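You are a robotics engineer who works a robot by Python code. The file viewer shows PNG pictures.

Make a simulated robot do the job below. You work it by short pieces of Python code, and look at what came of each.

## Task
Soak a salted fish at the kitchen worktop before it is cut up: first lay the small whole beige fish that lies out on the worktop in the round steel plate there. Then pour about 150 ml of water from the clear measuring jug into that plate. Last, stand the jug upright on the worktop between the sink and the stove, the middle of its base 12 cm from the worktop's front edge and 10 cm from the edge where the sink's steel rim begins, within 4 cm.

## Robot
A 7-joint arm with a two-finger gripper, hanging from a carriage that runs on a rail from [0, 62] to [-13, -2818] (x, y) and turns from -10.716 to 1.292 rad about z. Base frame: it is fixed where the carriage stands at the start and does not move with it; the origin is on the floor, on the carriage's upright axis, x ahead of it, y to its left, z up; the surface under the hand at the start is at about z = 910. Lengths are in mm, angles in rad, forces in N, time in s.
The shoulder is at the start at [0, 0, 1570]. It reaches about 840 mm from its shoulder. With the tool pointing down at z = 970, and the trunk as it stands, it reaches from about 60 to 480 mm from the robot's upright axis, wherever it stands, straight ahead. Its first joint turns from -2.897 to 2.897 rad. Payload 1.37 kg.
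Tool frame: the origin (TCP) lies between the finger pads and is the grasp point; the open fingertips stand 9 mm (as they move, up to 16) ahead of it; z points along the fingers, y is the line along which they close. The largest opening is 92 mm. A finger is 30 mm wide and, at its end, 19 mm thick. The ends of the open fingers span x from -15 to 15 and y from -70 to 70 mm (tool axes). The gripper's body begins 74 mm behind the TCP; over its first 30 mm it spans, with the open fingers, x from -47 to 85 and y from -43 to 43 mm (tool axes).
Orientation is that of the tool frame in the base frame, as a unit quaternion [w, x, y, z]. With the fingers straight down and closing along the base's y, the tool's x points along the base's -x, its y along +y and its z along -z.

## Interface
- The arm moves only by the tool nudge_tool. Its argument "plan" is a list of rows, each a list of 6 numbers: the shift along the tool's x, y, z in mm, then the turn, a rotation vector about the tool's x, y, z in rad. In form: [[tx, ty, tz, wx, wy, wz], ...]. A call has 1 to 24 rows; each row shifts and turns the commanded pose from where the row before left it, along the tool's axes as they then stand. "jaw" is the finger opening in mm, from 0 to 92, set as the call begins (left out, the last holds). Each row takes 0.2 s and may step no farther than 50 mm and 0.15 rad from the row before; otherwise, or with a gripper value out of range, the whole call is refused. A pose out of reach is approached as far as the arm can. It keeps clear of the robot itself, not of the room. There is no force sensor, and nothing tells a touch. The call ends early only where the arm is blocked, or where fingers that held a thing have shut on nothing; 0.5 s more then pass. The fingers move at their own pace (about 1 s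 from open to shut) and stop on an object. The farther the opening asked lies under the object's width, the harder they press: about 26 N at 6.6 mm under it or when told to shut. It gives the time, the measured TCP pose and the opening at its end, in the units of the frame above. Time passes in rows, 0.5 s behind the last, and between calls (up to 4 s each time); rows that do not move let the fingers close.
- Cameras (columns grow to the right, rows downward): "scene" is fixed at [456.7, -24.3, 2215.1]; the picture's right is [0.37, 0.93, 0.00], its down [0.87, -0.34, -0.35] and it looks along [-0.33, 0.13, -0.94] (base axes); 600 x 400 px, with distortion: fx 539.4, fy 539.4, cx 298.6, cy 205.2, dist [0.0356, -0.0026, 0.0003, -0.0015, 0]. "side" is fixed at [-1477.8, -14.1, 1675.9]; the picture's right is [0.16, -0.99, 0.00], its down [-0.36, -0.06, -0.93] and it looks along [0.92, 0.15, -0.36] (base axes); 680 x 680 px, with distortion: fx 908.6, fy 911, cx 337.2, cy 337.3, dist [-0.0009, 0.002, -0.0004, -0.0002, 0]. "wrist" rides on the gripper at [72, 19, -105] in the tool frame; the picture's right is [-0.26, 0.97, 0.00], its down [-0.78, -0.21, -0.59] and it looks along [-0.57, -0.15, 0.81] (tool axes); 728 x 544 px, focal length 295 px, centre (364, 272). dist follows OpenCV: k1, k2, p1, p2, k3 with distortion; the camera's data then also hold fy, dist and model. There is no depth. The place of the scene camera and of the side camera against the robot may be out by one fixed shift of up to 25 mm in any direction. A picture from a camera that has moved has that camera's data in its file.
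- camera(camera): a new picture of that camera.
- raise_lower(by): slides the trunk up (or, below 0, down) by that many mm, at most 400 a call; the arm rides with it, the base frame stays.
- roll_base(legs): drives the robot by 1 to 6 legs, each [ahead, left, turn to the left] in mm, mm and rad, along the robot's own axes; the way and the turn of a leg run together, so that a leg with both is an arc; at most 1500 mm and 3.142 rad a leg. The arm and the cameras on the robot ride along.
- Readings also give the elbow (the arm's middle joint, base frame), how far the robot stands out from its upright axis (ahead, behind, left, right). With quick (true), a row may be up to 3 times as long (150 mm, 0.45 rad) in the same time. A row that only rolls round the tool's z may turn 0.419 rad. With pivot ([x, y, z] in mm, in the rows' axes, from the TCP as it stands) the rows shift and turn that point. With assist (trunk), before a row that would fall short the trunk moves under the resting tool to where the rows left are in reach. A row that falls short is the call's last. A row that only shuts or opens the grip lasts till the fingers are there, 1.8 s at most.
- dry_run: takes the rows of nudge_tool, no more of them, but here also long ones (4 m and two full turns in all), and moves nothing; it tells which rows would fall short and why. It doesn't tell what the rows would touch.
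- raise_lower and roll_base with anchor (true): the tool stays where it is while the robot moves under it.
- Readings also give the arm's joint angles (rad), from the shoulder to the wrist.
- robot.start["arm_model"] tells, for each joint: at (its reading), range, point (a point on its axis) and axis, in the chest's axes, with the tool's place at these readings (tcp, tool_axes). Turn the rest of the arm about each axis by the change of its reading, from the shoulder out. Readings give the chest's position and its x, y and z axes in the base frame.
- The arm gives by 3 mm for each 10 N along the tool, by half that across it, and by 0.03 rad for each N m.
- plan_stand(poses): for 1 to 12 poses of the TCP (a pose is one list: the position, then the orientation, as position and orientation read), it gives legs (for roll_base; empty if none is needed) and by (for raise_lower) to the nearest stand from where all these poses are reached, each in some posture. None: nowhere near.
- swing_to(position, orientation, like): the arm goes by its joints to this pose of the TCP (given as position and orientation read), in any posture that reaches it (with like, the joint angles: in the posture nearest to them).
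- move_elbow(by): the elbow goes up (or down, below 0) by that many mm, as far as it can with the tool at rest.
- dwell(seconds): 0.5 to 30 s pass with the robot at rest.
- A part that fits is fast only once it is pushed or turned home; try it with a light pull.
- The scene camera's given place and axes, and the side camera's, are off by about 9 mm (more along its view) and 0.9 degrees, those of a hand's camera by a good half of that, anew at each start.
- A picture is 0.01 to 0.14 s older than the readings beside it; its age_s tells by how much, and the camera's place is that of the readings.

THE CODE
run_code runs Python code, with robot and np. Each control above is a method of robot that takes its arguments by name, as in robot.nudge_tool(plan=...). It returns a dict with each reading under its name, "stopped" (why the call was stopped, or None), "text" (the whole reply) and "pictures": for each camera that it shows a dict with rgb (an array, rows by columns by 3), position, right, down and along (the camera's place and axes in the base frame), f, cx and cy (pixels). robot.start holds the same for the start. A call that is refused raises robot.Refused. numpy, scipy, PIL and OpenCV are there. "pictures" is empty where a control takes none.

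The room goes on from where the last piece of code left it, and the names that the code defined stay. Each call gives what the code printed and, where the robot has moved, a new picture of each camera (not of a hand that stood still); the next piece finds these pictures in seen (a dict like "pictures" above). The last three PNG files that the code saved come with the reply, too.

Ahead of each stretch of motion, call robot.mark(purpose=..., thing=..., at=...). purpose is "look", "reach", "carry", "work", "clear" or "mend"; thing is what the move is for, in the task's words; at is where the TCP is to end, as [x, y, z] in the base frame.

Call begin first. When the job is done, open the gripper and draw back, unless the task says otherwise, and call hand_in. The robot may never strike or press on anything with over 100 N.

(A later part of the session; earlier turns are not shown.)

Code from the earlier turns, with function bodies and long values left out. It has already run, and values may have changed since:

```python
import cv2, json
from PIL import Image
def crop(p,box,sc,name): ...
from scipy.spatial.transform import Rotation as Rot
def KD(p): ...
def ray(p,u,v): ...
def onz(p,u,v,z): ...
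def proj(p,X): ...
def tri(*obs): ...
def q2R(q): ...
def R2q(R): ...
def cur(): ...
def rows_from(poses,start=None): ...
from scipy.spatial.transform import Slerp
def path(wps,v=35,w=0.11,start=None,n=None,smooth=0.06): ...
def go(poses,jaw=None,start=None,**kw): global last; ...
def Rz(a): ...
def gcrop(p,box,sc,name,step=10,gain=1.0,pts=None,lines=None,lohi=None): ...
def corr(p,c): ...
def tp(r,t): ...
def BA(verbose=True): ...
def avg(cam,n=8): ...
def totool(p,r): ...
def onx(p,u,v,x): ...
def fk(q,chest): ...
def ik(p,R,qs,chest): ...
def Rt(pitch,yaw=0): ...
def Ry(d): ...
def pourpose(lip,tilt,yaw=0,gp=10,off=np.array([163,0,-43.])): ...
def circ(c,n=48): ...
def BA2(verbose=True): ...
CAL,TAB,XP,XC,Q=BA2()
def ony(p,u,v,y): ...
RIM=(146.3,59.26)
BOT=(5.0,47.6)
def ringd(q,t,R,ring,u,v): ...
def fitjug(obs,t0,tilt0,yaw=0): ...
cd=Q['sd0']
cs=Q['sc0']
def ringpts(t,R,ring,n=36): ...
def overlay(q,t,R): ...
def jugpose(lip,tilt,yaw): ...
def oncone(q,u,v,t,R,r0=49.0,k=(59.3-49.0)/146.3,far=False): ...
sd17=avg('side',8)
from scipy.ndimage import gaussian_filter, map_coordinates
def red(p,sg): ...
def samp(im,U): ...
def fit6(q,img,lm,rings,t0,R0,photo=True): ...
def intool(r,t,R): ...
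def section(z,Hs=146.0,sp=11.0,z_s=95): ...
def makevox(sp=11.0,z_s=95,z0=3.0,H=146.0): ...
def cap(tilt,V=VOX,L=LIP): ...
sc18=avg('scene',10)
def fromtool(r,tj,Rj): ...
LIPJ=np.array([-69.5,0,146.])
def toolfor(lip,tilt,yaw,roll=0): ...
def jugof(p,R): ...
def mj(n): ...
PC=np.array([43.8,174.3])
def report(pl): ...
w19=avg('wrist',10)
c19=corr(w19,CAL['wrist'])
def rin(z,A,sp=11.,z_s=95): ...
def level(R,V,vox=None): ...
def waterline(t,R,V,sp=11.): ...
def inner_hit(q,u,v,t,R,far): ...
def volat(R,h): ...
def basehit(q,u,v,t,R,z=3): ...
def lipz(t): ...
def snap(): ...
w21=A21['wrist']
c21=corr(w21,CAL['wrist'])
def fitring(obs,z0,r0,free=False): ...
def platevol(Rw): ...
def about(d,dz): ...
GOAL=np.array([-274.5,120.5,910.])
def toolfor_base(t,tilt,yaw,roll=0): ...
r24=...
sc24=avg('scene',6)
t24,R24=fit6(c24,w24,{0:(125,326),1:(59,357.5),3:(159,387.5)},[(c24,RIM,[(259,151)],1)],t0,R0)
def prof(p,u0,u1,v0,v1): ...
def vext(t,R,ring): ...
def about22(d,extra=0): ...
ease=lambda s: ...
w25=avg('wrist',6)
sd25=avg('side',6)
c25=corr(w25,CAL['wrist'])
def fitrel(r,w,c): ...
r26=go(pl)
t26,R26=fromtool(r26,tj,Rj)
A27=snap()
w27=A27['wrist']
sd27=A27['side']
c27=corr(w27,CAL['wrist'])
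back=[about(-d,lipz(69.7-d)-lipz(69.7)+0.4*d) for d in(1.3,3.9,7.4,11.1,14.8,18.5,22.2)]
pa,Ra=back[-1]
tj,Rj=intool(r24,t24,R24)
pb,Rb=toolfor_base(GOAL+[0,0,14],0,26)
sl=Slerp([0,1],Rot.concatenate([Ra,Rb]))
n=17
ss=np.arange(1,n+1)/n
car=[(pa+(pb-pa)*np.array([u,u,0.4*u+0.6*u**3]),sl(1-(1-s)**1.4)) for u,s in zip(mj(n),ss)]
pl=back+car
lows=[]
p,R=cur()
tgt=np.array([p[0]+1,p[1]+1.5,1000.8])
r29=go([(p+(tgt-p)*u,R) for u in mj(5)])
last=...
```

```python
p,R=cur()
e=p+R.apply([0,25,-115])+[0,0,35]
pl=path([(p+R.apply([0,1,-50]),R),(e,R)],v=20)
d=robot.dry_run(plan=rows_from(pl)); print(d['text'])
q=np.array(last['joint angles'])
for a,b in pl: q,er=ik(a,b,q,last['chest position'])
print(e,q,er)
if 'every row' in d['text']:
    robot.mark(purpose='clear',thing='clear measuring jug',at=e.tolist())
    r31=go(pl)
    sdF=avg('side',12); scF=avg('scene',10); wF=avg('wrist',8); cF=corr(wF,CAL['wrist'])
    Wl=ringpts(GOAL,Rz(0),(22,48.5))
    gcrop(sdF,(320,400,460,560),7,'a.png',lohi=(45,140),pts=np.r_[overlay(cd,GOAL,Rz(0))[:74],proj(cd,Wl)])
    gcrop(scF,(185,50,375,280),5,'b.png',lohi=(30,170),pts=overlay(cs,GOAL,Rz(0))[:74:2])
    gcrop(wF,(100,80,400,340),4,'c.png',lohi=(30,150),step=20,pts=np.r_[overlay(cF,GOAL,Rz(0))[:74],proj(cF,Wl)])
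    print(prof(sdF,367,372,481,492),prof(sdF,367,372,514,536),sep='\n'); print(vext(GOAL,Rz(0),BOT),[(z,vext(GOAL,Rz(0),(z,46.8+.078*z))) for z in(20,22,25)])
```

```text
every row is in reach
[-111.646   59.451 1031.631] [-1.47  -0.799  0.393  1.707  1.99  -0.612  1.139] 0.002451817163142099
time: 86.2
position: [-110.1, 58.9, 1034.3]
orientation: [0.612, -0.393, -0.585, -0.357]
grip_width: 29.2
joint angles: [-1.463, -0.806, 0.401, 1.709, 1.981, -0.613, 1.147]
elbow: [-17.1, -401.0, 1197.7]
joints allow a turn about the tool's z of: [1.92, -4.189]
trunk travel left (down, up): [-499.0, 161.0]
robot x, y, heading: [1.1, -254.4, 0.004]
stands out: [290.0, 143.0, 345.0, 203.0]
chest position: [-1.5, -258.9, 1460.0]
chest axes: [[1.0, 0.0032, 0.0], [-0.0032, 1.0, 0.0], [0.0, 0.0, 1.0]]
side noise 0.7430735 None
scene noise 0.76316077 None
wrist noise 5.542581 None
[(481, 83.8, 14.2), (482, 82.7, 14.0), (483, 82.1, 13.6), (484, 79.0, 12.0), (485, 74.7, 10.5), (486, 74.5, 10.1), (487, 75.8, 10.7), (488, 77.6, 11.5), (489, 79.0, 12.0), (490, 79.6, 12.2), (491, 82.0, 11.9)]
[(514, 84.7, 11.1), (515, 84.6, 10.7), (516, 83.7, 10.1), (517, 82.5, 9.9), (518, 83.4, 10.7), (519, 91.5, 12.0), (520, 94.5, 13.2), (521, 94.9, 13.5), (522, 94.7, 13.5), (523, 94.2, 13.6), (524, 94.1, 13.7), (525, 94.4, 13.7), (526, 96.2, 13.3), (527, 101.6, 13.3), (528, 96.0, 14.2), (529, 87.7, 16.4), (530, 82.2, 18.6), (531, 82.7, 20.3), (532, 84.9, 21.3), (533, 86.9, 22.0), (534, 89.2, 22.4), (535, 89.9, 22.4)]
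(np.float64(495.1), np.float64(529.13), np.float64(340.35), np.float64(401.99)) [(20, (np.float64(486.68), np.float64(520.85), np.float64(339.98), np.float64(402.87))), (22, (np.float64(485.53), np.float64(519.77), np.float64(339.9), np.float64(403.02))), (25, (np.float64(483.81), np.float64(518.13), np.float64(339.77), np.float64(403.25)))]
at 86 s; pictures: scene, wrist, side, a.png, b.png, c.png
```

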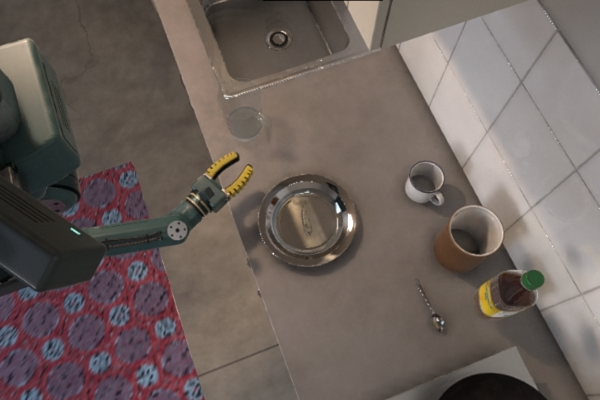

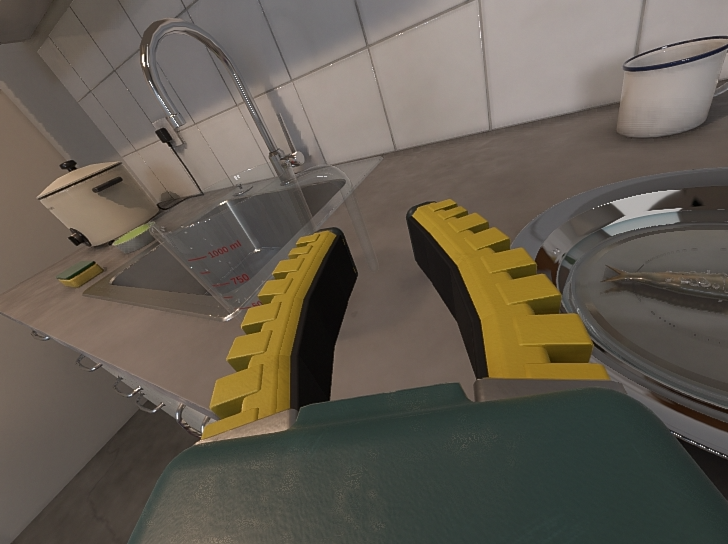

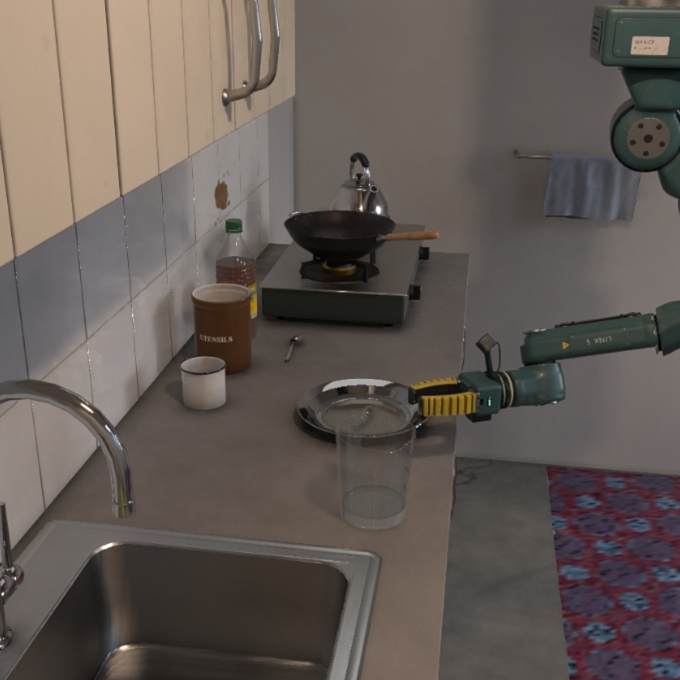

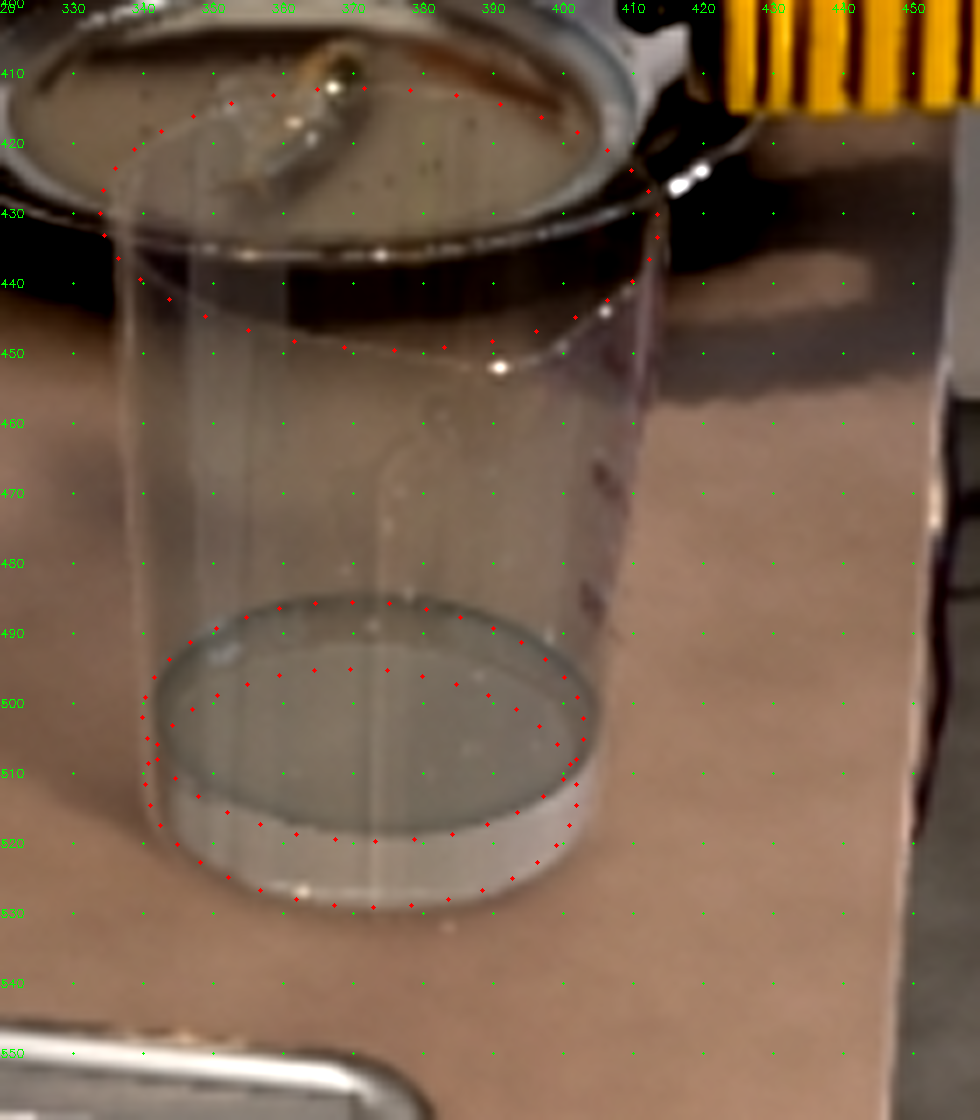

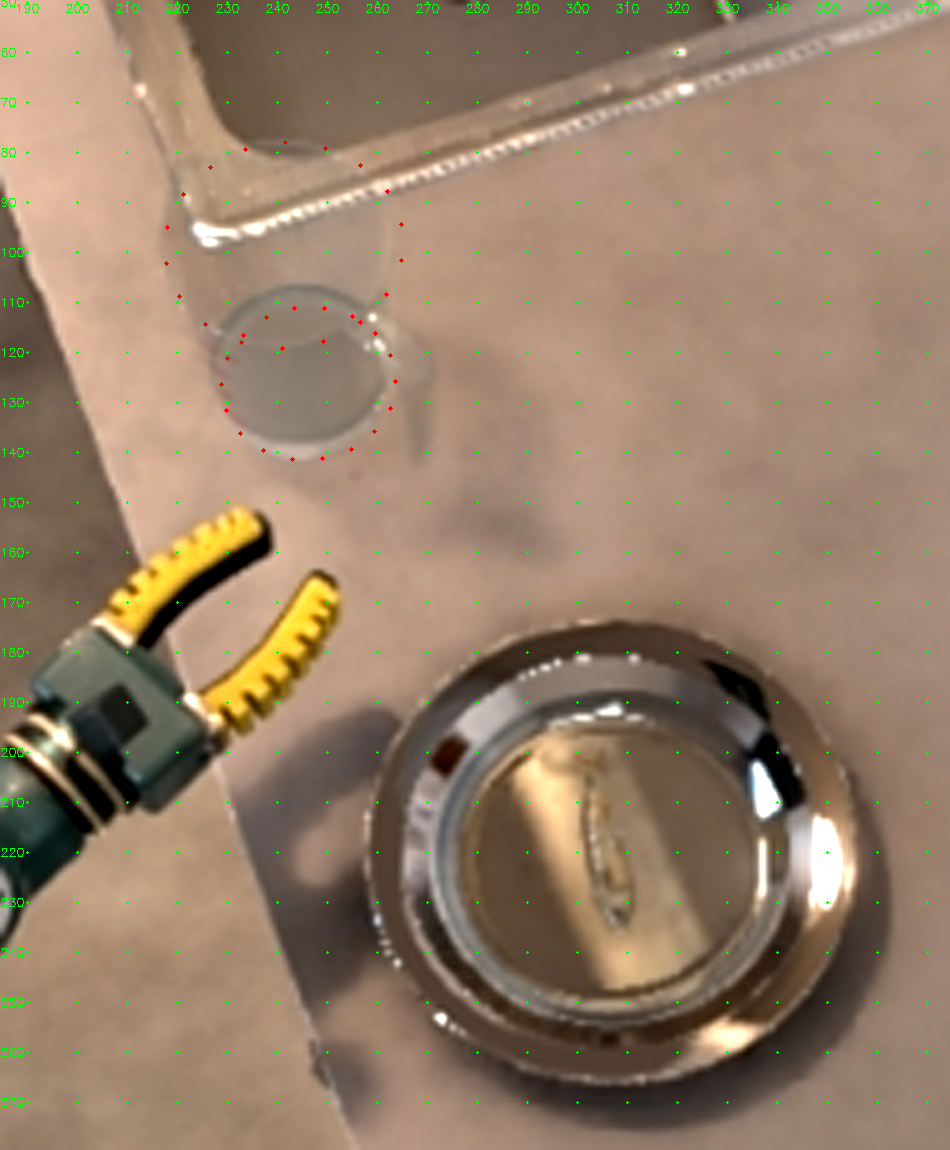

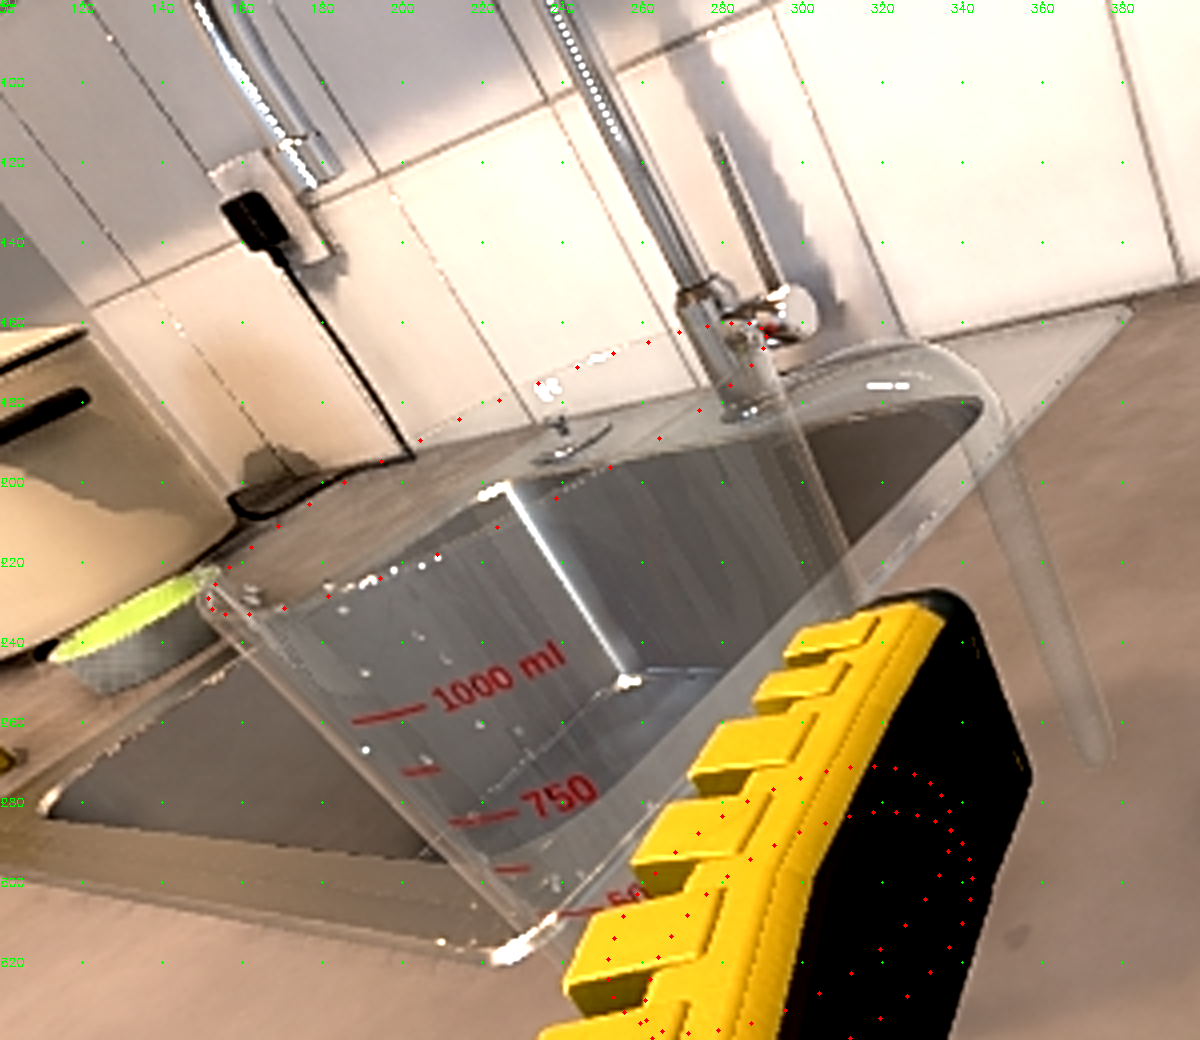

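```python
def unwrap(p,q,Rs,angs):
    zs=np.interp(Rs,[0,76.5,80.2,105,125],[911,911,912.5,933,937]); out=[]
    for a in angs:
        U=proj(q,np.c_[PC[0]+Rs*np.cos(a),PC[1]+Rs*np.sin(a),zs]); out.append(np.stack([map_coordinates(p['rgb'][...,k].astype(float),[U[:,1],U[:,0]],order=1,cval=0) for k in range(3)],1))
    return np.array(out)
Rs=np.arange(72,108,0.15); an=np.radians(np.arange(0,360,0.5))
def panel(L,name):
    ims=[]
    for nm,p,q in L:
        a=np.ascontiguousarray(np.clip(unwrap(p,q,Rs,an)*1.7,0,255).astype(np.uint8))
        for r in(80,85,90,95,100):
            x=int((r-72)/.15); cv2.putText(a,str(r),(x-8,24),0,.35,(0,255,0),1)
            for y in range(30,720,30): cv2.circle(a,(x,y),1,(0,255,0),-1)
        cv2.putText(a,nm,(3,11),0,.4,(255,255,0),1); ims.append(a)
    Image.fromarray(np.concatenate(ims,1)).save(name)
panel([('empty',sc18,cs),('first',sc24,cs),('final',scF,cs),('side empty',sd17,cd),('side first',sd25,cd),('side final',sdF,cd)],'a.png')
panel([('w19',w19,c19),('w21',w21,c21),('w25',w25,c25),('w27',w27,c27),('wF',wF,cF)],'b.png')
a=np.concatenate([sc18['rgb'][140:330,230:420],scF['rgb'][140:330,230:420]],1)
Image.fromarray(np.clip(cv2.resize((a-40)*2,None,fx=4,fy=4,interpolation=cv2.INTER_CUBIC),0,255).astype(np.uint8)).save('c.png')
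```

```text
at 86 s; pictures: a.png, b.png, c.png
```

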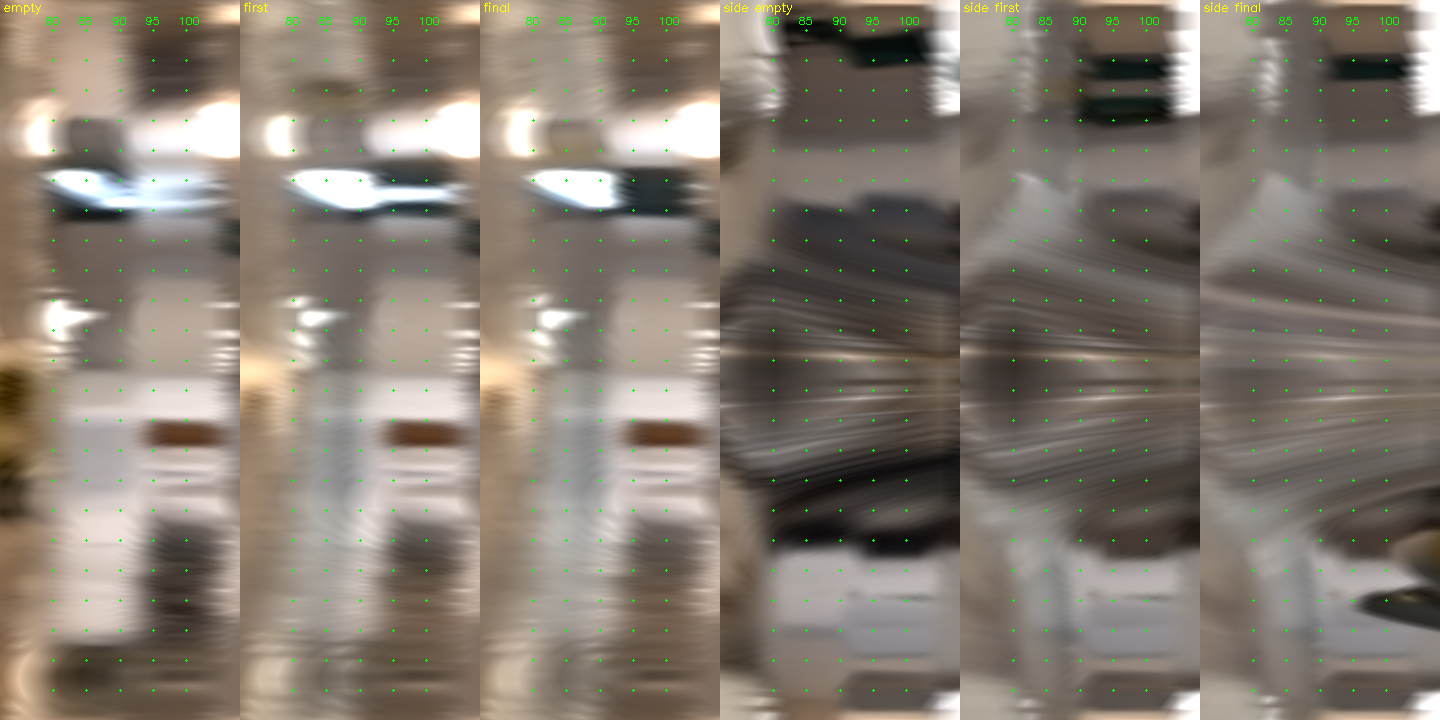

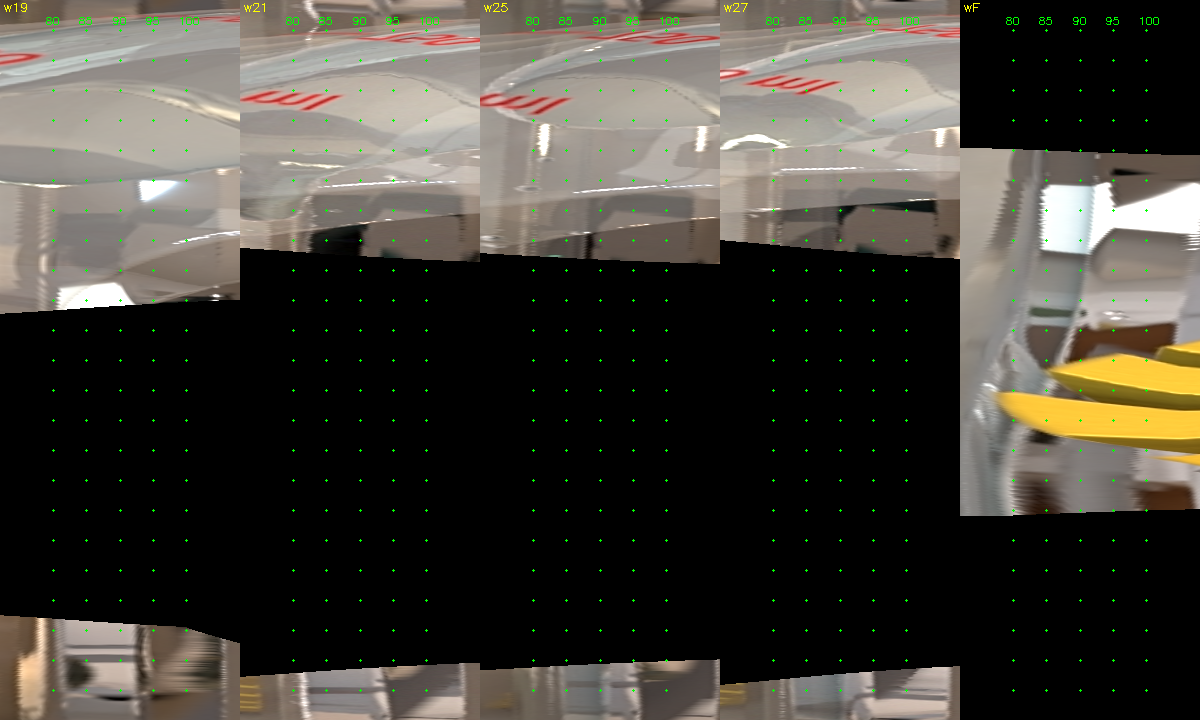

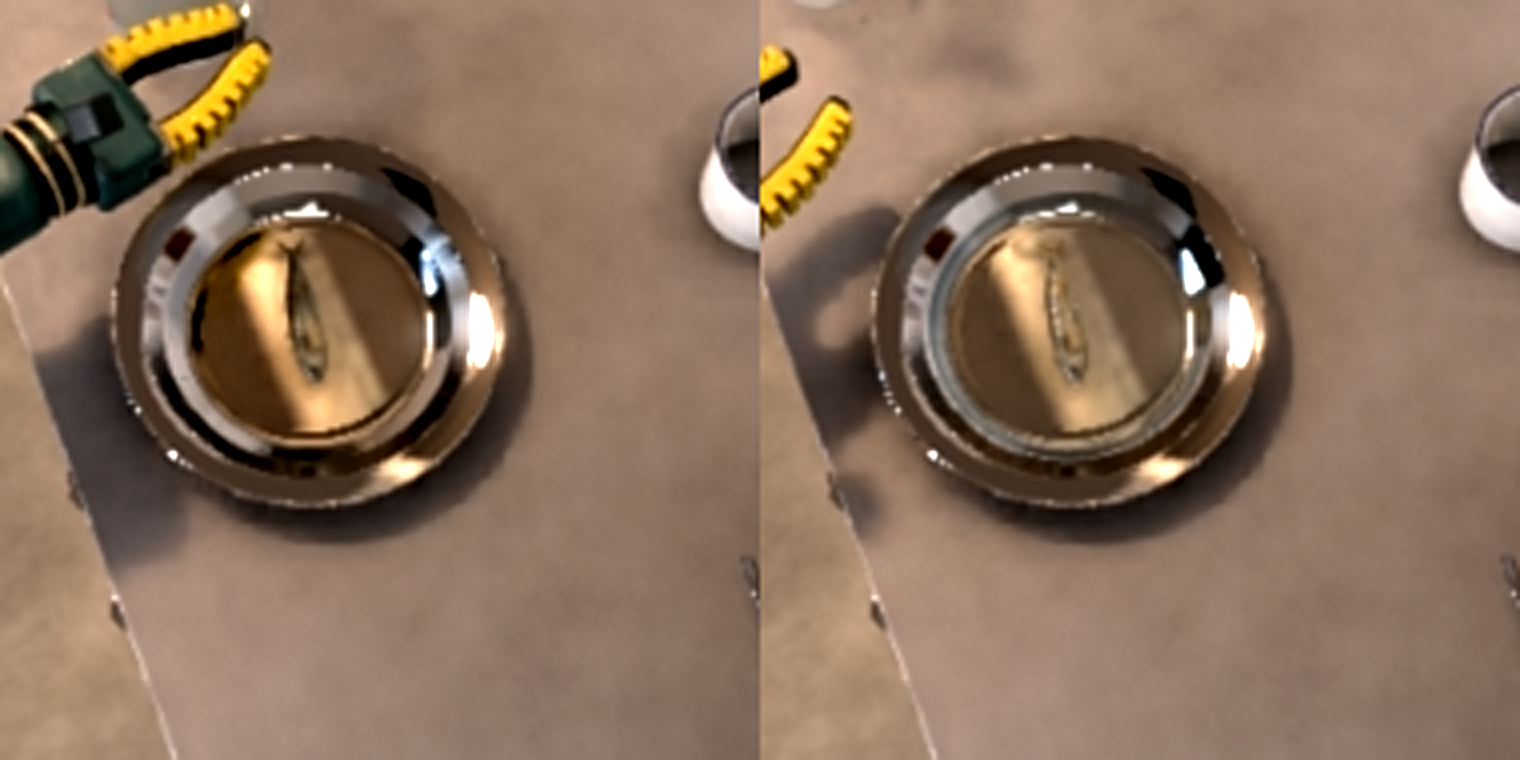

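Request:
hand_in()

```text
Handed in.
```

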